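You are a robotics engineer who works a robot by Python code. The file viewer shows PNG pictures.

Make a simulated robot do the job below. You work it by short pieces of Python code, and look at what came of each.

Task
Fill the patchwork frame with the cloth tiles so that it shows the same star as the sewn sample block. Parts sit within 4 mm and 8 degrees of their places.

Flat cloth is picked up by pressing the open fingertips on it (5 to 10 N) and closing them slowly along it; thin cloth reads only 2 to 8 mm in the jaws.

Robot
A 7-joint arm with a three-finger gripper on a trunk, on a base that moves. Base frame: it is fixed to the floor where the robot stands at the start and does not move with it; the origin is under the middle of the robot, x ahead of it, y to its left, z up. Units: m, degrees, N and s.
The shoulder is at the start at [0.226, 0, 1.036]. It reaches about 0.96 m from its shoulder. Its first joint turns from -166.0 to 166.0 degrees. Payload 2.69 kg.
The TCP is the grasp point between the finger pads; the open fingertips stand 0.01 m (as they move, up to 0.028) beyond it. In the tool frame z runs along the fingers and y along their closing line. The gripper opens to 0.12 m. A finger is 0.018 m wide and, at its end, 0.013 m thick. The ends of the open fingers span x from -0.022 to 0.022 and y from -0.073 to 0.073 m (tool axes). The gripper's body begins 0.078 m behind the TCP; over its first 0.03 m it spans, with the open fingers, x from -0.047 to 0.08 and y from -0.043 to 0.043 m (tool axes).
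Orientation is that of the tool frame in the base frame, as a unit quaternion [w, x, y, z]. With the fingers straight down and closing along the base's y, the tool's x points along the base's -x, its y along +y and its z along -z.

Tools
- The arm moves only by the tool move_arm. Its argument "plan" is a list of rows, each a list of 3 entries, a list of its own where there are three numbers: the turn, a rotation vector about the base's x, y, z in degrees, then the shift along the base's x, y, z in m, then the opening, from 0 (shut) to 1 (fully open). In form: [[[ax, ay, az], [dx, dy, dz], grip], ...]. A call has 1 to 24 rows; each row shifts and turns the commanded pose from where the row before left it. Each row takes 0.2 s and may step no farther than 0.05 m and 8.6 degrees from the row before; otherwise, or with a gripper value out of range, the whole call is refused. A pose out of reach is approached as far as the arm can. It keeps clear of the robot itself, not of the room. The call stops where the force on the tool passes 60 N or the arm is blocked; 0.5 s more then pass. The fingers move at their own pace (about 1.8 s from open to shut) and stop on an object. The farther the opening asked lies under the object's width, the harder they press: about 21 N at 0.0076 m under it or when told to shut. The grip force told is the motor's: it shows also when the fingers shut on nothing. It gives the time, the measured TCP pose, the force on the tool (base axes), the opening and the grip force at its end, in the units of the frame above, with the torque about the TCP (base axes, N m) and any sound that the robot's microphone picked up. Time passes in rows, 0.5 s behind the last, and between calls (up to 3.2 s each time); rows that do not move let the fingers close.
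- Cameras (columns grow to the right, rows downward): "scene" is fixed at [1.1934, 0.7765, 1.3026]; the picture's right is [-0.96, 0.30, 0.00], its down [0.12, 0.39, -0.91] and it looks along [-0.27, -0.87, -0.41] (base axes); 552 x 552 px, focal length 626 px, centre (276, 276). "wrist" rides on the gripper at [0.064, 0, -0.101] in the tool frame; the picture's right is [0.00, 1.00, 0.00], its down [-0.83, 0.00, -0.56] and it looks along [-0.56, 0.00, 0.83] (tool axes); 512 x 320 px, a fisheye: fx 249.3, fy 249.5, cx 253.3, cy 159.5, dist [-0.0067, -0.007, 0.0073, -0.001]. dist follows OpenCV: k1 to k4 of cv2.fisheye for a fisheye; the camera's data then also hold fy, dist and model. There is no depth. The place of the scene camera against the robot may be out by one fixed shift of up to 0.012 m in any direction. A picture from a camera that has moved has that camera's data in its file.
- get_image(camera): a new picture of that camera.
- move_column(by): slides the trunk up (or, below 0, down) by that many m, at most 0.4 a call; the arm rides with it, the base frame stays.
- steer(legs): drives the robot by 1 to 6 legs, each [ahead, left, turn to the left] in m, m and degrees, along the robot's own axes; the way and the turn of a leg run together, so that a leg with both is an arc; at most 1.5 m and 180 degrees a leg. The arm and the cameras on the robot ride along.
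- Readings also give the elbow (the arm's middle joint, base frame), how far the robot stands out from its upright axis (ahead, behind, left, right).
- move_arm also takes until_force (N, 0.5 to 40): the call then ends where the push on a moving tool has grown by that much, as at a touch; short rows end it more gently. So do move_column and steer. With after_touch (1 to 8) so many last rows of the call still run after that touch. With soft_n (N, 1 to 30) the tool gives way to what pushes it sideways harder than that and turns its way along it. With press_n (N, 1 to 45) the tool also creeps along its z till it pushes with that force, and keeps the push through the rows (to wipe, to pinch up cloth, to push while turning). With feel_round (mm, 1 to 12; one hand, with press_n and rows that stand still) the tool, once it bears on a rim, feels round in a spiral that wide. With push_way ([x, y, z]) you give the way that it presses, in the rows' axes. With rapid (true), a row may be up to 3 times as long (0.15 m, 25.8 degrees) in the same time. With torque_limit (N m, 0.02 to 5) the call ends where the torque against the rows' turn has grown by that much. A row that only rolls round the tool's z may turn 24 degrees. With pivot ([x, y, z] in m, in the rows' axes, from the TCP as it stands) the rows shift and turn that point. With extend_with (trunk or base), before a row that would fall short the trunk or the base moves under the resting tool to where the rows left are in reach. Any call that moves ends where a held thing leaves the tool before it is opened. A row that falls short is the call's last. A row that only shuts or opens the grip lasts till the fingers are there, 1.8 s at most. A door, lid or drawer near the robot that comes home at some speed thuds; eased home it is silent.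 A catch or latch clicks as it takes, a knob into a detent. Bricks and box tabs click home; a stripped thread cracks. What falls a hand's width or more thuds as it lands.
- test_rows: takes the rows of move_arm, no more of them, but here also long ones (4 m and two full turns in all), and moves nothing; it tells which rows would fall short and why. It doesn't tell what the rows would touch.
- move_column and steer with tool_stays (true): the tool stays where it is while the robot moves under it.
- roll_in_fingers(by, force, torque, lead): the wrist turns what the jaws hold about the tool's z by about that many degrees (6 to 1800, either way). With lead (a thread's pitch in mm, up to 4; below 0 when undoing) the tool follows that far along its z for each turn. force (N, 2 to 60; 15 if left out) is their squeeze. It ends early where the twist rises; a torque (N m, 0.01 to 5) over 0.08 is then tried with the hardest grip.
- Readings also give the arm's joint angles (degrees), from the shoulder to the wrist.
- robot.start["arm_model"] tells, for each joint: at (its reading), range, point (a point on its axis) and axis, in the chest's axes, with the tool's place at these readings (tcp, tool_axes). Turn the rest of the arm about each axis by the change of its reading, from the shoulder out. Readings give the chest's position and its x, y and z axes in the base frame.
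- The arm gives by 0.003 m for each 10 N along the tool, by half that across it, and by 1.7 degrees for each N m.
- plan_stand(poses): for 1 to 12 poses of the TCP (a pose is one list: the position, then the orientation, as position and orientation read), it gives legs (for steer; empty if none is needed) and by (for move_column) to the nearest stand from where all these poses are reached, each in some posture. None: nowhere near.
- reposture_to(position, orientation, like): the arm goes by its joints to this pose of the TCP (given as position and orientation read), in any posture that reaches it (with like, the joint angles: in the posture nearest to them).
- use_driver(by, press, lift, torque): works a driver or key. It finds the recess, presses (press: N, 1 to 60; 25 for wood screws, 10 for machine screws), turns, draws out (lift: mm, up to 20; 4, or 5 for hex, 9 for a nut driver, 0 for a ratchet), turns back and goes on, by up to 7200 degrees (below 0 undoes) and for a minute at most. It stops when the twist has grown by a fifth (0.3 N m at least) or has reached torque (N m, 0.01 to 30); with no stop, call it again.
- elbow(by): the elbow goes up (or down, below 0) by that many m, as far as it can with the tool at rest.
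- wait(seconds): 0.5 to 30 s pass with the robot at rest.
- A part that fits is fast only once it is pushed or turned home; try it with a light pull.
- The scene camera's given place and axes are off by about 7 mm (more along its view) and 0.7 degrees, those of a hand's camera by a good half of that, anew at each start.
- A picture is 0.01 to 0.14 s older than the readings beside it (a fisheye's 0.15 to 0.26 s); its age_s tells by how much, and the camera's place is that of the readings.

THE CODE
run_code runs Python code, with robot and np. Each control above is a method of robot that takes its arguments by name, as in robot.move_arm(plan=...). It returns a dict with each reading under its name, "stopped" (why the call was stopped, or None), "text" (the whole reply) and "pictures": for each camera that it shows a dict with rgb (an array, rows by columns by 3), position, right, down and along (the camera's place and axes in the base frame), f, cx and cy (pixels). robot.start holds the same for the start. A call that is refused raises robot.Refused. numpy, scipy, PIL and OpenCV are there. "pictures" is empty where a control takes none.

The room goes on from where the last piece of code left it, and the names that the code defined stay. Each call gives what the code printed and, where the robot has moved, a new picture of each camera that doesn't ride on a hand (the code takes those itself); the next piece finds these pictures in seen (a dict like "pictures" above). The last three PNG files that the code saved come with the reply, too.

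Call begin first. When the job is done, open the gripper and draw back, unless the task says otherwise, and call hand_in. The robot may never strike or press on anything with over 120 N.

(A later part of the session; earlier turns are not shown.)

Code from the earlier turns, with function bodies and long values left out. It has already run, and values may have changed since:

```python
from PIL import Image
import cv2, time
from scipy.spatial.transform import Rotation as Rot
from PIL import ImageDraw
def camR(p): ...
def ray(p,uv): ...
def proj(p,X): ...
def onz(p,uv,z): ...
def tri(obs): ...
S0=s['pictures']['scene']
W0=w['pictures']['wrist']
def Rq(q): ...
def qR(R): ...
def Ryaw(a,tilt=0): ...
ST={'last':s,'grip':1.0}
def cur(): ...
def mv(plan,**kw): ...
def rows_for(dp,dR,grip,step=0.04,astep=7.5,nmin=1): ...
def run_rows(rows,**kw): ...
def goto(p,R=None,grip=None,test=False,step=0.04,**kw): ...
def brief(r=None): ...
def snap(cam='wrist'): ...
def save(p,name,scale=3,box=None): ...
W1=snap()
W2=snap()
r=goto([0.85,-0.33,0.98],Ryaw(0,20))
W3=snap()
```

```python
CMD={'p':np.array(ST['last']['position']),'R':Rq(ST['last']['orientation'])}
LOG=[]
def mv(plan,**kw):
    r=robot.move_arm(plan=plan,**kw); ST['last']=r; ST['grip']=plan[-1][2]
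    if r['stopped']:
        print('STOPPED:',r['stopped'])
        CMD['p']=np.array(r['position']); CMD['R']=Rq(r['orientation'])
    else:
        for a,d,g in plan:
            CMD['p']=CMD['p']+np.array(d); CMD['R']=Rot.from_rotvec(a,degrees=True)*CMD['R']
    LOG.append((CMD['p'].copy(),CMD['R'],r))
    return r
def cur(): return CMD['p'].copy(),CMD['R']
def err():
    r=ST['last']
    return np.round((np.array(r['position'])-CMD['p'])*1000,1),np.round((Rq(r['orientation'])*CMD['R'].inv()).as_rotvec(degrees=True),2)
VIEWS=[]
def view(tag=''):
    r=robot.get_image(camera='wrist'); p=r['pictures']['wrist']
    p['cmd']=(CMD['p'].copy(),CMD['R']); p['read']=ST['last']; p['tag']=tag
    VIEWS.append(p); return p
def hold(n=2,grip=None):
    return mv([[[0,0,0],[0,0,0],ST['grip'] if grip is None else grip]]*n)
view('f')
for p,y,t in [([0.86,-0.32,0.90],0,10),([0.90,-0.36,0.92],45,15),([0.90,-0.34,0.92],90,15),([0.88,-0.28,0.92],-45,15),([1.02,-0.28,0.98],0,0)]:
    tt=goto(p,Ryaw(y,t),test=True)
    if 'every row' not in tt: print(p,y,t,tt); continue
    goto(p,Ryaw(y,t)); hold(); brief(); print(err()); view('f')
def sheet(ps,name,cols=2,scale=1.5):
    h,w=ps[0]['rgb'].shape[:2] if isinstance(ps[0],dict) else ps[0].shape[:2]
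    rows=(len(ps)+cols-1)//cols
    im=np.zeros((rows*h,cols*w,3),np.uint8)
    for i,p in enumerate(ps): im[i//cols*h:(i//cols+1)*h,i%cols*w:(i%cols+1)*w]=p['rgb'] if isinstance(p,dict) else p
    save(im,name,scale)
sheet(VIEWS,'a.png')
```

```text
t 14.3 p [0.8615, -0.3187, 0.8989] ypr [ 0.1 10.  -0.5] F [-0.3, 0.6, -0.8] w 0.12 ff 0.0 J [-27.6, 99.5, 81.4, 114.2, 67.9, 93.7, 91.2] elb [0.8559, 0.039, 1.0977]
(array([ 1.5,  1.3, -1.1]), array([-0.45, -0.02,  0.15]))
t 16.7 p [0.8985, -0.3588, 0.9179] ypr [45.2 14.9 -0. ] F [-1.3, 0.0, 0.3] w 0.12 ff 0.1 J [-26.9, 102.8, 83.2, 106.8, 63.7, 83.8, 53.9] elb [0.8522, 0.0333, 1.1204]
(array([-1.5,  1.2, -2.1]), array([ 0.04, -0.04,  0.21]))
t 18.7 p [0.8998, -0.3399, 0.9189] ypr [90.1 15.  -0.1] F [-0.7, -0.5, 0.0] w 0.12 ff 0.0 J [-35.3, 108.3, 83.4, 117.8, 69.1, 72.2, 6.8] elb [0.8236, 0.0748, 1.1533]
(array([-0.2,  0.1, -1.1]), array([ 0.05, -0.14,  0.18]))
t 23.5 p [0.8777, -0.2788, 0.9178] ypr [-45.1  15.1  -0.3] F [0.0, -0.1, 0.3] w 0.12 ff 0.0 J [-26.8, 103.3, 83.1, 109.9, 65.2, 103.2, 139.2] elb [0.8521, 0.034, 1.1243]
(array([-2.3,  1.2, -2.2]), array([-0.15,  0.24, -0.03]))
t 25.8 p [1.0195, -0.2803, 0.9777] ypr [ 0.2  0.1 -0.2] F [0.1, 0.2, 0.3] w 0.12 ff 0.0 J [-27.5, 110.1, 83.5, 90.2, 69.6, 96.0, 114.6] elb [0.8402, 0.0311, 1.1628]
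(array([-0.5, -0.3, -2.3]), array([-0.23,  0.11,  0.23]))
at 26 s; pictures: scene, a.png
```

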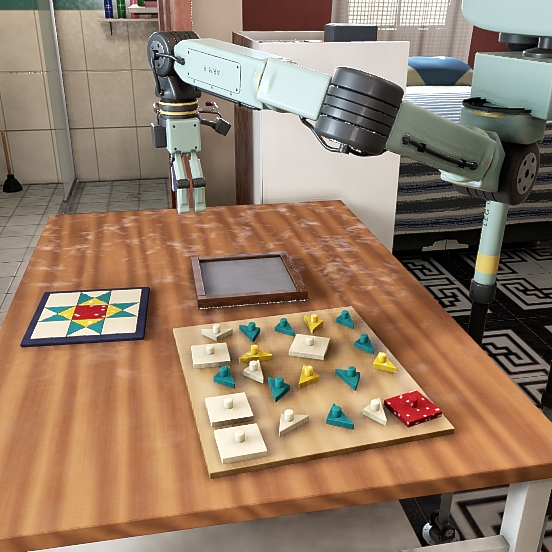

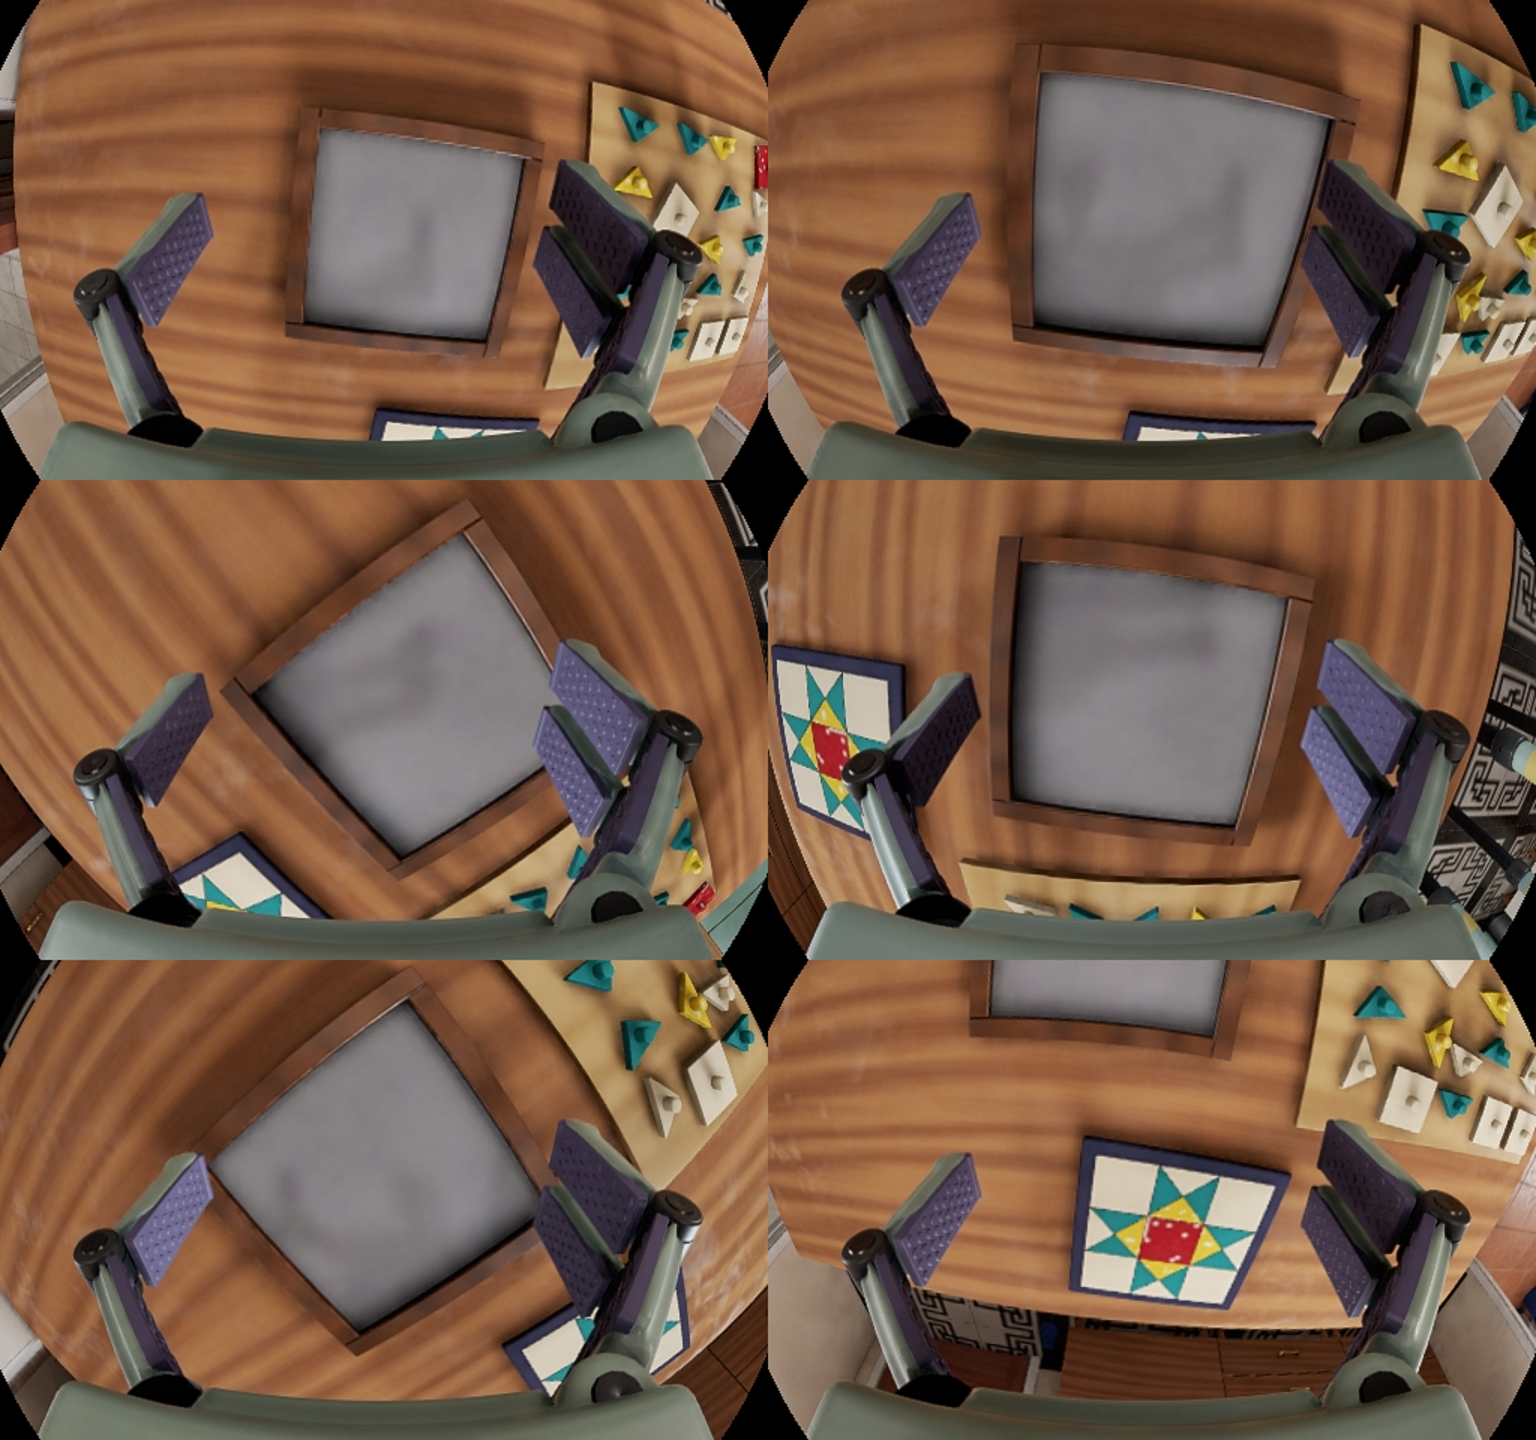

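```python
for p,y,t in [([0.90,-0.08,0.97],0,20),([0.88,0.04,1.0],0,20),([0.88,0.12,0.92],0,15),([0.98,0.12,0.92],0,10),([0.98,-0.04,0.92],0,10),([0.85,-0.04,0.92],0,15),([0.92,0.02,0.96],70,15),([0.92,0.06,0.96],-50,15)]:
    tt=goto(p,Ryaw(y,t),test=True)
    if 'every row' not in tt: print(p,y,t,tt); continue
    goto(p,Ryaw(y,t)); hold(); brief(); print(err()); view('t')
sheet(VIEWS[6:10],'a.png',scale=1.7);sheet(VIEWS[10:],'b.png',scale=1.7)
```

```text
t 27.9 p [0.8974, -0.08, 0.9676] ypr [ 0.1 20.3 -0.3] F [-0.3, -0.2, -0.5] w 0.12 ff 0.1 J [-59.2, 108.6, 80.2, 108.2, 52.7, 105.1, 125.8] elb [0.7281, 0.1795, 1.1544]
(array([-2.6,  0. , -2.4]), array([-0.32,  0.28,  0.17]))
t 29.6 p [0.8791, 0.0391, 0.9976] ypr [ 0.1 20.3 -0.3] F [1.1, 0.0, 0.3] w 0.12 ff 0.0 J [-74.4, 111.1, 77.6, 105.8, 53.5, 111.5, 141.8] elb [0.6506, 0.2233, 1.1715]
(array([-0.9, -0.9, -2.4]), array([-0.32,  0.28,  0.17]))
t 31.1 p [0.878, 0.1222, 0.9188] ypr [ 0.1 15.2 -0.1] F [1.1, 0.2, 0.1] w 0.12 ff 0.1 J [-83.3, 104.0, 83.2, 108.0, 67.7, 105.5, 152.7] elb [0.6048, 0.2463, 1.126]
(array([-2. ,  2.2, -1.2]), array([-0.1 ,  0.17,  0.13]))
t 32.6 p [0.9795, 0.1193, 0.9153] ypr [-0.  10.3 -0.2] F [1.3, 0.3, 0.5] w 0.12 ff 0.0 J [-70.6, 102.7, 85.5, 91.8, 72.9, 103.4, 156.8] elb [0.6771, 0.2269, 1.1161]
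(array([-0.5, -0.7, -4.7]), array([-0.23,  0.33,  0.02]))
t 34.3 p [0.98, -0.0389, 0.9174] ypr [-0.  10.3 -0.2] F [1.0, 0.1, -0.1] w 0.12 ff 0.1 J [-58.5, 104.0, 84.8, 101.0, 67.8, 99.5, 135.5] elb [0.7372, 0.1874, 1.1251]
(array([ 0. ,  1.1, -2.6]), array([-0.23,  0.33,  0.02]))
t 36.1 p [0.8471, -0.0386, 0.9173] ypr [ 0.1 15.2 -0.3] F [1.2, 0.5, 0.0] w 0.12 ff 0.1 J [-72.4, 104.7, 79.6, 123.4, 59.7, 99.2, 126.3] elb [0.6614, 0.2275, 1.1308]
(array([-2.9,  1.4, -2.7]), array([-0.33,  0.17,  0.16]))
t 39.0 p [0.9184, 0.0208, 0.9561] ypr [70.  15.2 -0.1] F [0.3, 0.0, 0.3] w 0.12 ff 0.0 J [-80.8, 109.2, 80.6, 109.6, 53.9, 88.9, 78.8] elb [0.6137, 0.235, 1.1575]
(array([-1.6,  0.8, -3.9]), array([-0.27, -0.03,  0.06]))
[0.92, 0.06, 0.96] -50 15 would fall short: row 16, 17 (row 16: joint 6, 7 at its end (1 is at the shoulder); short by 0.003 m and 7.0 degrees; another posture of the arm reaches the last pose; with extend_with the robot looks for a place from which the rows are in reach)
at 39 s; pictures: scene, a.png, b.png
```

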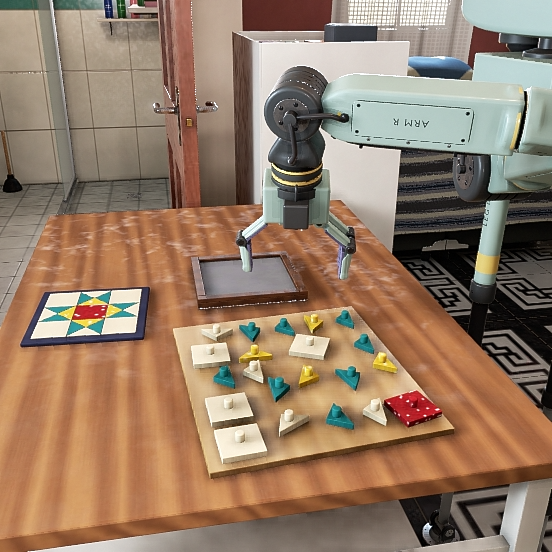

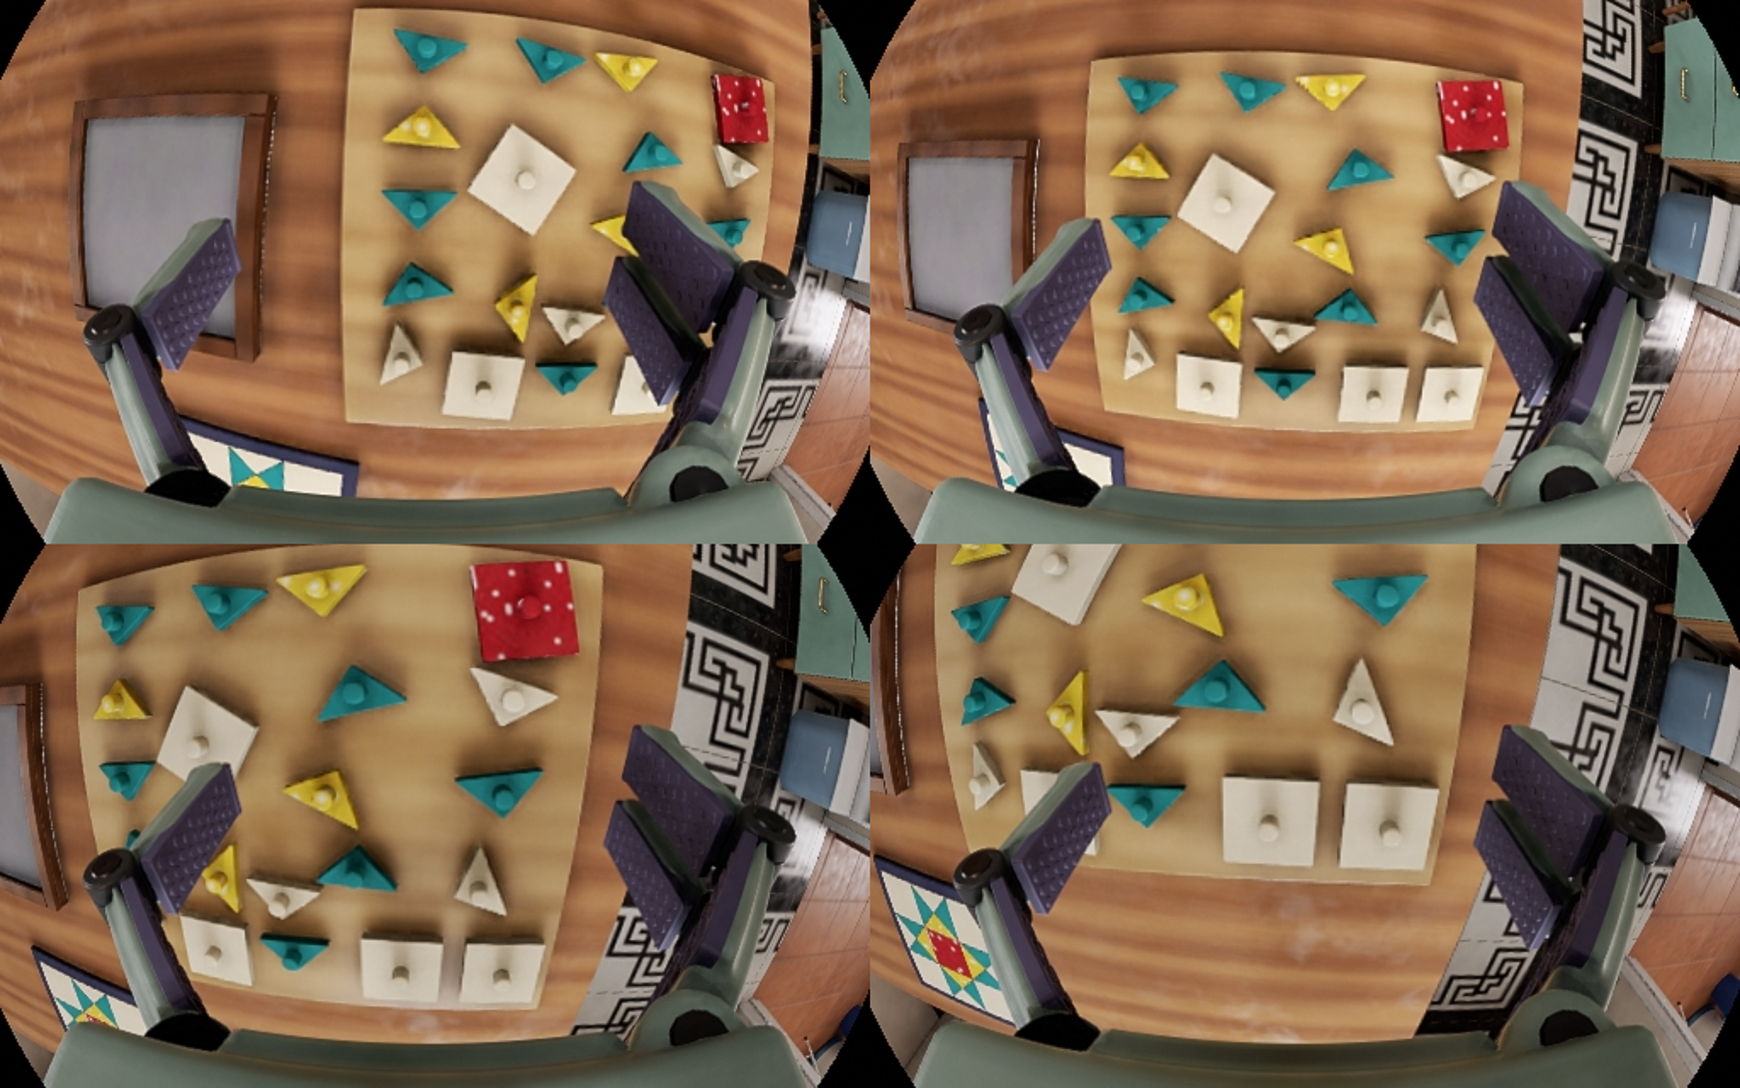

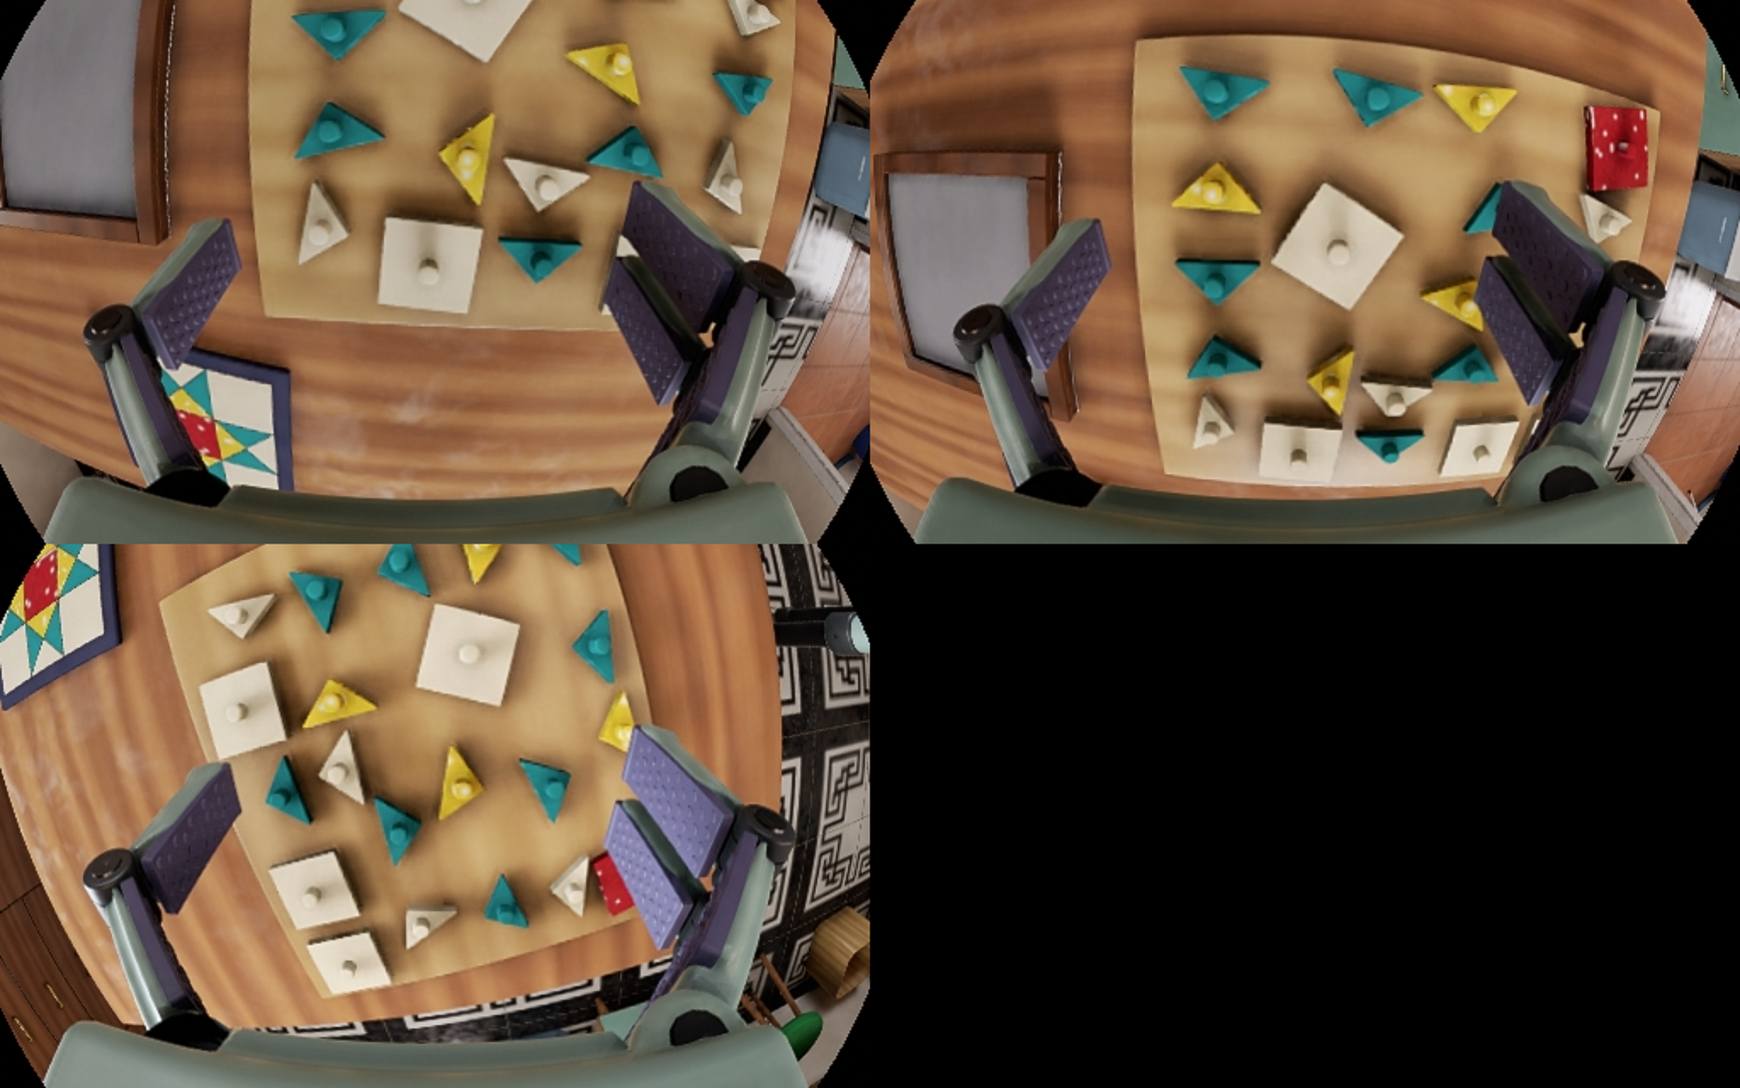

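```python
ep=np.array([np.array(v['read']['position'])-v['cmd'][0] for v in VIEWS[1:]])
er=np.array([(v['cmd'][1].inv()*Rq(v['read']['orientation'])).as_rotvec(degrees=True) for v in VIEWS[1:]])
print(ep.mean(0),ep.std(0),er.mean(0),er.std(0))
dp0=ep.mean(0); dr0=Rot.from_rotvec(er.mean(0),degrees=True)
for v in VIEWS: v['cmd']=(v['cmd'][0]+dp0,v['cmd'][1]*dr0)
CMD['p']=CMD['p']+dp0; CMD['R']=CMD['R']*dr0
# nominal hand-eye from the pictures' data
hs=[];rs=[]
for v in VIEWS:
    R=Rq(v['read']['orientation']); hs.append(R.inv().apply(v['position']-np.array(v['read']['position']))); rs.append(R.inv()*Rot.from_matrix(camR(v)))
print(np.array(hs)); 
HEp0=np.mean(hs,0); HER0=Rot.concatenate(rs).mean(); print(HEp0,HER0.as_matrix())
HE={'p':HEp0.copy(),'R':HER0}
def cam(v,tool=None,he=None):
    he=he or HE
    p,R=tool or v.get('fit',v['cmd'])
    M=(R*he['R']).as_matrix()
    c={k:v[k] for k in ('f','fy','cx','cy','dist','model','rgb')}
    c.update(position=p+R.apply(he['p']),right=M[:,0],down=M[:,1],along=M[:,2])
    return c
def ortho(c,z,x0,x1,y0,y1,res=0.0005):
    # picture: columns = +y, rows = +x (as the wrist camera sees at yaw 0)
    xs=np.arange(x0,x1,res); ys=np.arange(y0,y1,res)
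    X,Y=np.meshgrid(xs,ys,indexing='ij')
    uv=proj(c,np.stack([X.ravel(),Y.ravel(),np.full(X.size,z)],1)).astype(np.float32)
    return cv2.remap(c['rgb'],uv[:,0].reshape(X.shape),uv[:,1].reshape(X.shape),cv2.INTER_CUBIC)
C=[cam(v) for v in VIEWS]
k=1.7
print('cream sq corner',tri([(C[6],(512/k,124/k)),(C[7],((1215-870)/k,153/k)),(C[8],(189/k,(686-544)/k)),(C[11],((1326-870)/k,183/k)),(C[12],(520/k,(624-544)/k))]))
print('knob',tri([(C[6],(526/k,180/k)),(C[7],((1223-870)/k,203/k)),(C[8],(197/k,(748-544)/k)),(C[11],((1338-870)/k,253/k)),(C[12],(468/k,(653-544)/k))]))
print('tray corner',tri([(C[6],(355/k,9/k)),(C[7],((1092-870)/k,60/k)),(C[8],(79/k,(591-544)/k)),(C[11],((1137-870)/k,41/k))]))
k=1.5
print('frame corner',tri([(C[0],(304/k,107/k)),(C[1],((1017-768)/k,44/k)),(C[2],(468/k,(499-480)/k)),(C[3],((1314-768)/k,(579-480)/k))]))
print('frame corner2',tri([(C[0],(286/k,336/k)),(C[1],((1014-768)/k,340/k)),(C[2],(220/k,(690-480)/k)),(C[3],((1001-768)/k,(537-480)/k)),(C[4],(358/k,(1355-960)/k)),(C[5],((970-768)/k,(1034-960)/k))]))
```

```text
[-0.0011  0.0006 -0.0024] [0.0012 0.0009 0.001 ] [ 0.2488  0.1549 -0.0675] [0.1128 0.1364 0.0893]
[[ 0.0664  0.0007 -0.1014]
 [ 0.0641  0.0007 -0.1007]
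 [ 0.0631  0.001  -0.1025]
 [ 0.0617  0.0014 -0.1003]
 [ 0.0664  0.0008 -0.1016]
 [ 0.0655  0.0014 -0.1027]
 [ 0.065   0.0002 -0.1016]
 [ 0.0657  0.0012 -0.1029]
 [ 0.0662 -0.0004 -0.1019]
 [ 0.066   0.0021 -0.102 ]
 [ 0.0646  0.0014 -0.1011]
 [ 0.0642  0.0002 -0.1015]
 [ 0.0638  0.0008 -0.1034]]
[ 0.0648  0.0009 -0.1018] [[ 0.0044 -0.8314 -0.5557]
 [ 1.      0.0035  0.0027]
 [-0.0003 -0.5557  0.8314]]
cream sq corner (array([ 0.8398, -0.025 ,  0.8003]), [array([-0.7, -0.2]), array([-1.8,  0.5]), array([0.3, 0.2]), array([-0.5, -0.2]), array([1.3, 2.7])])
knob (array([ 0.8777, -0.0173,  0.8084]), [array([-1.4, -0.2]), array([-1.5,  1. ]), array([0.4, 0.4]), array([ 0.3, -0. ]), array([2.2, 1.9])])
tray corner (array([ 0.7538, -0.1327,  0.7949]), [array([ 0. , -0.4]), array([-0.9,  0.5]), array([ 0.3, -0.4]), array([0.9, 0.2])])
frame corner (array([ 0.786 , -0.3937,  0.7932]), [array([-1.1, -0.8]), array([1.2, 1.3]), array([-1.,  0.]), array([0.9, 1. ])])
frame corner2 (array([ 0.9896, -0.4181,  0.8008]), [array([-1.2,  0.5]), array([0.4, 1.6]), array([2.1, 0.6]), array([2.6, 0.8]), array([-3.1, -0.4]), array([0.7, 3.3])])
at 39 s; pictures: none, as the robot has not moved
```

```python
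def grid(img,x0,y0,res,step=0.05):
    im=Image.fromarray(img); d=ImageDraw.Draw(im)
    for x in np.arange(np.ceil(x0/step)*step,x0+res*img.shape[0],step):
        r=(x-x0)/res; d.line([(0,r),(12,r)],fill='white'); d.text((14,r-5),'%.2f'%x,fill='white')
    for y in np.arange(np.ceil(y0/step)*step,y0+res*img.shape[1],step):
        c=(y-y0)/res; d.line([(c,0),(c,12)],fill='white'); d.text((c-10,14),'%.2f'%y,fill='white')
    return np.array(im)
o=ortho(C[7],0.801,0.72,1.12,-0.16,0.26,0.0004); save(grid(o,0.72,-0.16,0.0004),'a.png',1)
o=ortho(C[0],0.798,0.76,1.06,-0.45,-0.15,0.0003); save(grid(o,0.76,-0.45,0.0003),'b.png',1)
o=ortho(C[5],0.785,1.05,1.35,-0.40,-0.1,0.0003); save(grid(o,1.05,-0.40,0.0003),'c.png',1)
```

```text
at 39 s; pictures: a.png, b.png, c.png
```

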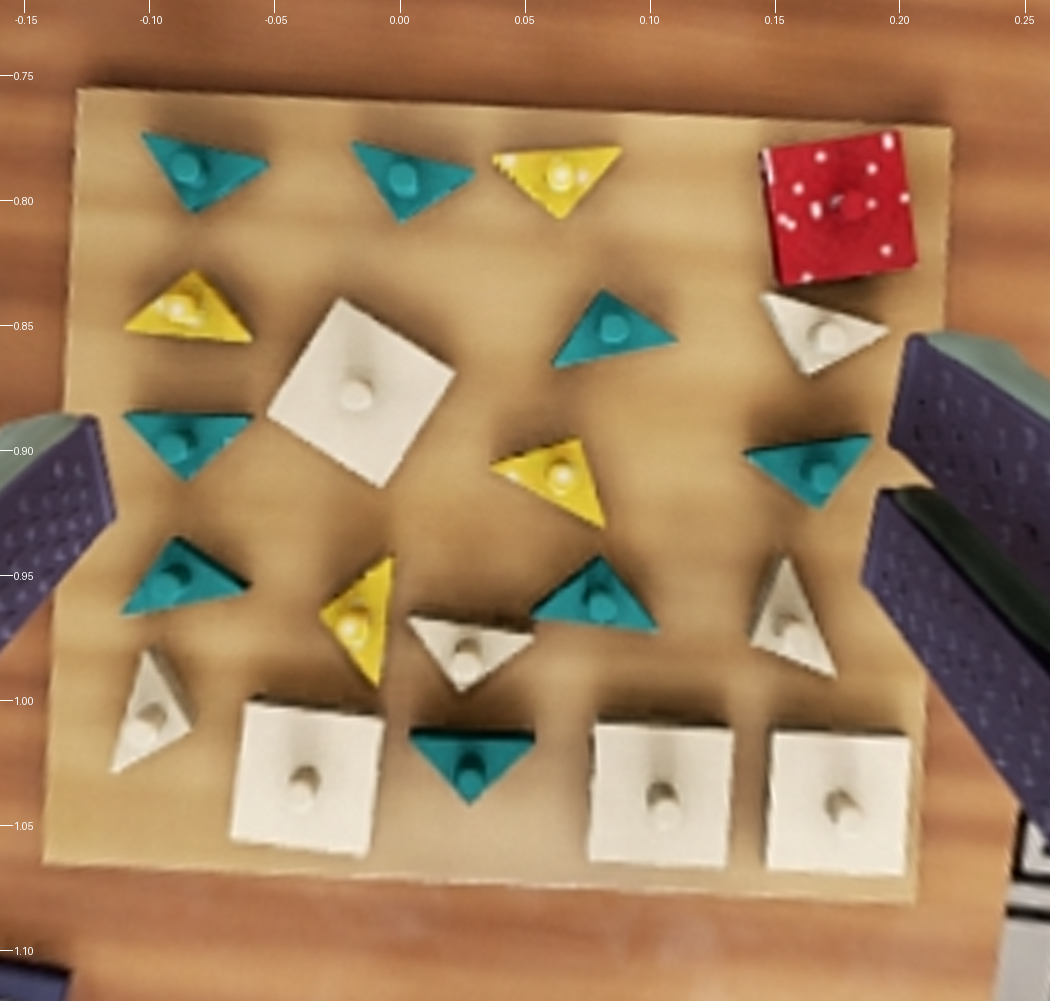

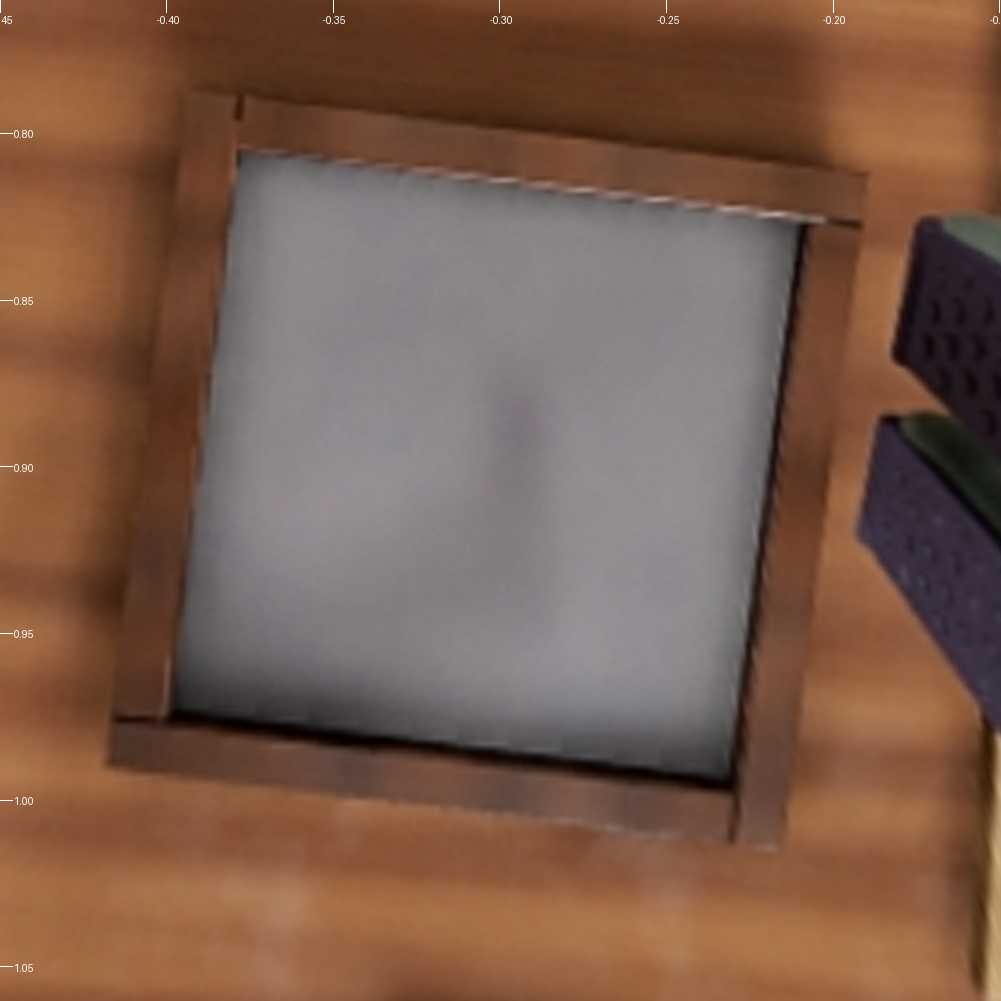

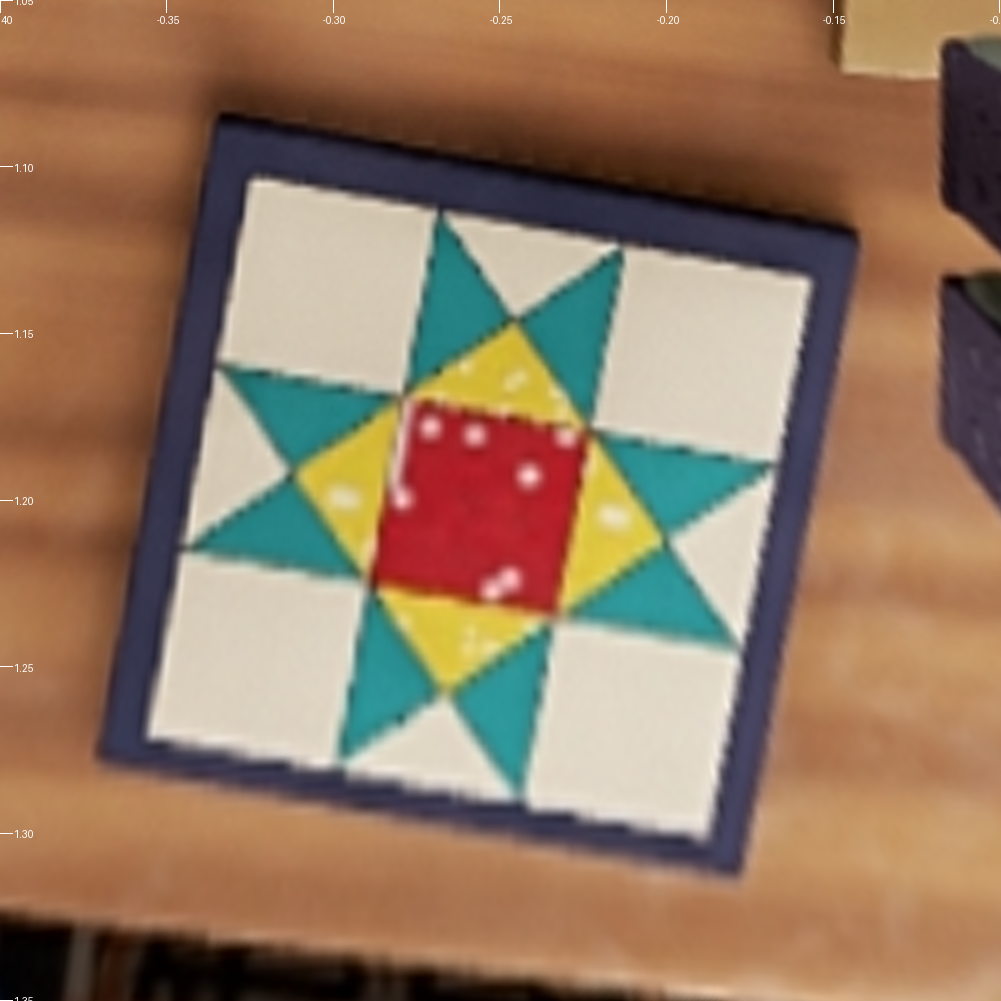

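```python
from scipy.optimize import least_squares
from scipy.ndimage import map_coordinates, gaussian_filter
def o2w(c,r): return np.array([0.72+r*0.0004,-0.16+c*0.0004])
tri_px={'T1':[(142,132),(270,163),(194,213)],'T2':[(351,141),(476,173),(402,223)],'Y1':[(492,156),(622,147),(561,219)],
'Y2':[(124,328),(254,342),(195,270)],'T3':[(553,367),(679,340),(603,290)],'C1':[(761,292),(890,330),(808,376)],
'T4':[(122,414),(254,417),(186,481)],'Y3':[(490,467),(605,528),(580,439)],'T5':[(744,455),(872,436),(818,509)],
'T6':[(121,614),(250,588),(176,539)],'Y4':[(393,557),(378,686),(321,615)],'C2':[(408,617),(537,637),(462,692)],
'T7':[(530,616),(658,633),(600,560)],'C3':[(787,556),(837,678),(751,644)],'C4':[(148,650),(111,774),(190,730)],'T8':[(409,735),(537,739),(470,804)]}
sq_px={'R':[(764,150),(900,131),(917,265),(782,285)],'S1':[(341,297),(456,373),(382,487),(267,413)],'S2':[(247,702),(383,720),(366,856),(230,838)],
'S3':[(594,724),(733,729),(726,866),(588,861)],'S4':[(772,732),(909,737),(904,875),(766,870)]}
TILES={}
for n,v in tri_px.items():
    P=np.array([o2w(*q) for q in v]); m=(P[0]+P[1])/2; e=P[1]-P[0]; u=np.array([-e[1],e[0]]); 
    if u@(P[2]-m)<0: u=-u
    c=P.mean(0); TILES[n]=np.array([c[0],c[1],np.arctan2(u[1],u[0])])
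for n,v in sq_px.items():
    P=np.array([o2w(*q) for q in v]); e=(P[3]-P[0])+(P[2]-P[1]); c=P.mean(0); TILES[n]=np.array([c[0],c[1],np.arctan2(e[1],e[0])])
def issq(n): return n[0] in 'RS'
def poly(n,G):
    if issq(n): a=G['sq']/2; return np.array([[a,-a],[a,a],[-a,a],[-a,-a]])
    h=G['hy']/2; return np.array([[-h/3,-h],[2*h/3,0],[-h/3,h]])   # ccw, origin at centroid, apex +x
def place2(P,q):
    c,s_=np.cos(q[2]),np.sin(q[2]); return P@np.array([[c,s_],[-s_,c]])+q[:2]
G={'sq':0.0545,'hy':0.0517,'zt':0.801,'th':0.008,'fin':0.172,'fout':0.203,'fz':0.798,'fzb':0.79,'trx':0.315,'try':0.355}
FR=np.array([0.900,-0.3035,np.radians(-7.2)]); TR=np.array([0.918,0.039,np.radians(-2.6)])
# finger mask, open gripper
MO=np.zeros((320,512),np.uint8)
for pl in ([(410,375),(435,470),(320,660),(300,670),(410,840),(420,850),(780,870),(1090,850),(1150,780),(1160,725),(1055,530),(1080,445),(1095,410),(1115,310),(1190,315),(1320,450),(1385,465),(1415,520),(1345,690),(1315,825),(1400,850),(1440,960),(60,960),(125,835),(245,835),(140,610),(150,545),(225,525),(335,385)],):
    cv2.fillPoly(MO,[np.int32(np.array(pl)/3)],1)
yy,xx=np.mgrid[:320,:512]; MO|=(np.hypot(xx-253.3,yy-159.5)>255).astype(np.uint8); MO=cv2.dilate(MO,np.ones((5,5),np.uint8))
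def measure(img,uv,nrm,rng=3.0,mask=None,ming=6):
    s_=np.arange(-rng-1,rng+1.01,0.25)
    tg=np.stack([-nrm[:,1],nrm[:,0]],1)
    prof=0
    for o in (-1,0,1):
        P=uv[:,None,:]+s_[None,:,None]*nrm[:,None,:]+o*tg[:,None,:]
        prof=prof+np.stack([map_coordinates(img[...,c],[P[...,1],P[...,0]],order=1,mode='nearest') for c in range(img.shape[2])],-1)/3
    g=np.linalg.norm(prof[:,6:]-prof[:,:-6],axis=2)/1.5; sg=s_[3:-3]
    i=np.argmax(g,1); ok=(i>0)&(i<g.shape[1]-1); i=np.clip(i,1,g.shape[1]-2); ar=np.arange(len(i))
    gm=g[ar,i]
    w=np.clip(g-0.6*gm[:,None],0,None)*(np.abs(sg[None]-sg[i][:,None])<1.6)
    d=(w*sg).sum(1)/np.maximum(w.sum(1),1e-9)
    ok&=gm>ming
    ok&=(uv[:,0]>3)&(uv[:,0]<508)&(uv[:,1]>3)&(uv[:,1]<316)
    if mask is not None: ok&=mask[np.clip(uv[:,1].round().astype(int),0,319),np.clip(uv[:,0].round().astype(int),0,511)]==0
    return d,ok,gm
def segs(G,T,FR,TR):
    # list of (name, A, B, outward normal xy, kind)
    out=[]
    def add(n,P,z,kind,sgn=1):
        for i in range(len(P)):
            A=P[i];B=P[(i+1)%len(P)]
            out.append((n,np.array([A[0],A[1],z]),np.array([B[0],B[1],z]),kind,sgn))
    for n,q in T.items():
        P=place2(poly(n,G),q); add(n,P,G['zt'],'top'); add(n,P,G['zt']-G['th'],'bot')
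    sq=np.array([[1,-1],[1,1],[-1,1],[-1,-1]])/2
    if TR is not None: add('tray',place2(sq*[G['trx'],G['try']],TR),G['zt']-G['th'],'top')
    if FR is not None:
        add('fout',place2(sq*G['fout'],FR),G['fz'],'top')
        add('fin',place2(sq*G['fin'],FR),G['fz'],'top',-1); add('fin',place2(sq*G['fin'],FR),G['fzb'],'bot',-1)
    return out
def draw(c,S,scale=3,box=None,col=(255,0,255)):
    im=cv2.resize(c['rgb'],None,fx=scale,fy=scale,interpolation=cv2.INTER_CUBIC)
    for n,A,B,kind,sgn in S:
        e=B-A; no=sgn*np.array([e[1],-e[0],0]); vis=no@(c['position']-A)>0
        if kind=='bot' and not vis: continue
        uv=(proj(c,A+np.linspace(0,1,12)[:,None]*e)+0.5)*scale-0.5
        cv2.polylines(im,[np.int32(uv*16)],False,col if kind=='top' else (0,0,255),1,cv2.LINE_AA,4)
    if box: im=im[int(box[1]*scale):int(box[3]*scale),int(box[0]*scale):int(box[2]*scale)]
    return im
S=segs(G,TILES,FR,TR)
Image.fromarray(draw(C[12],S)).save('a.png');Image.fromarray(draw(C[3],S)).save('b.png')
```

```text
at 39 s; pictures: a.png, b.png
```

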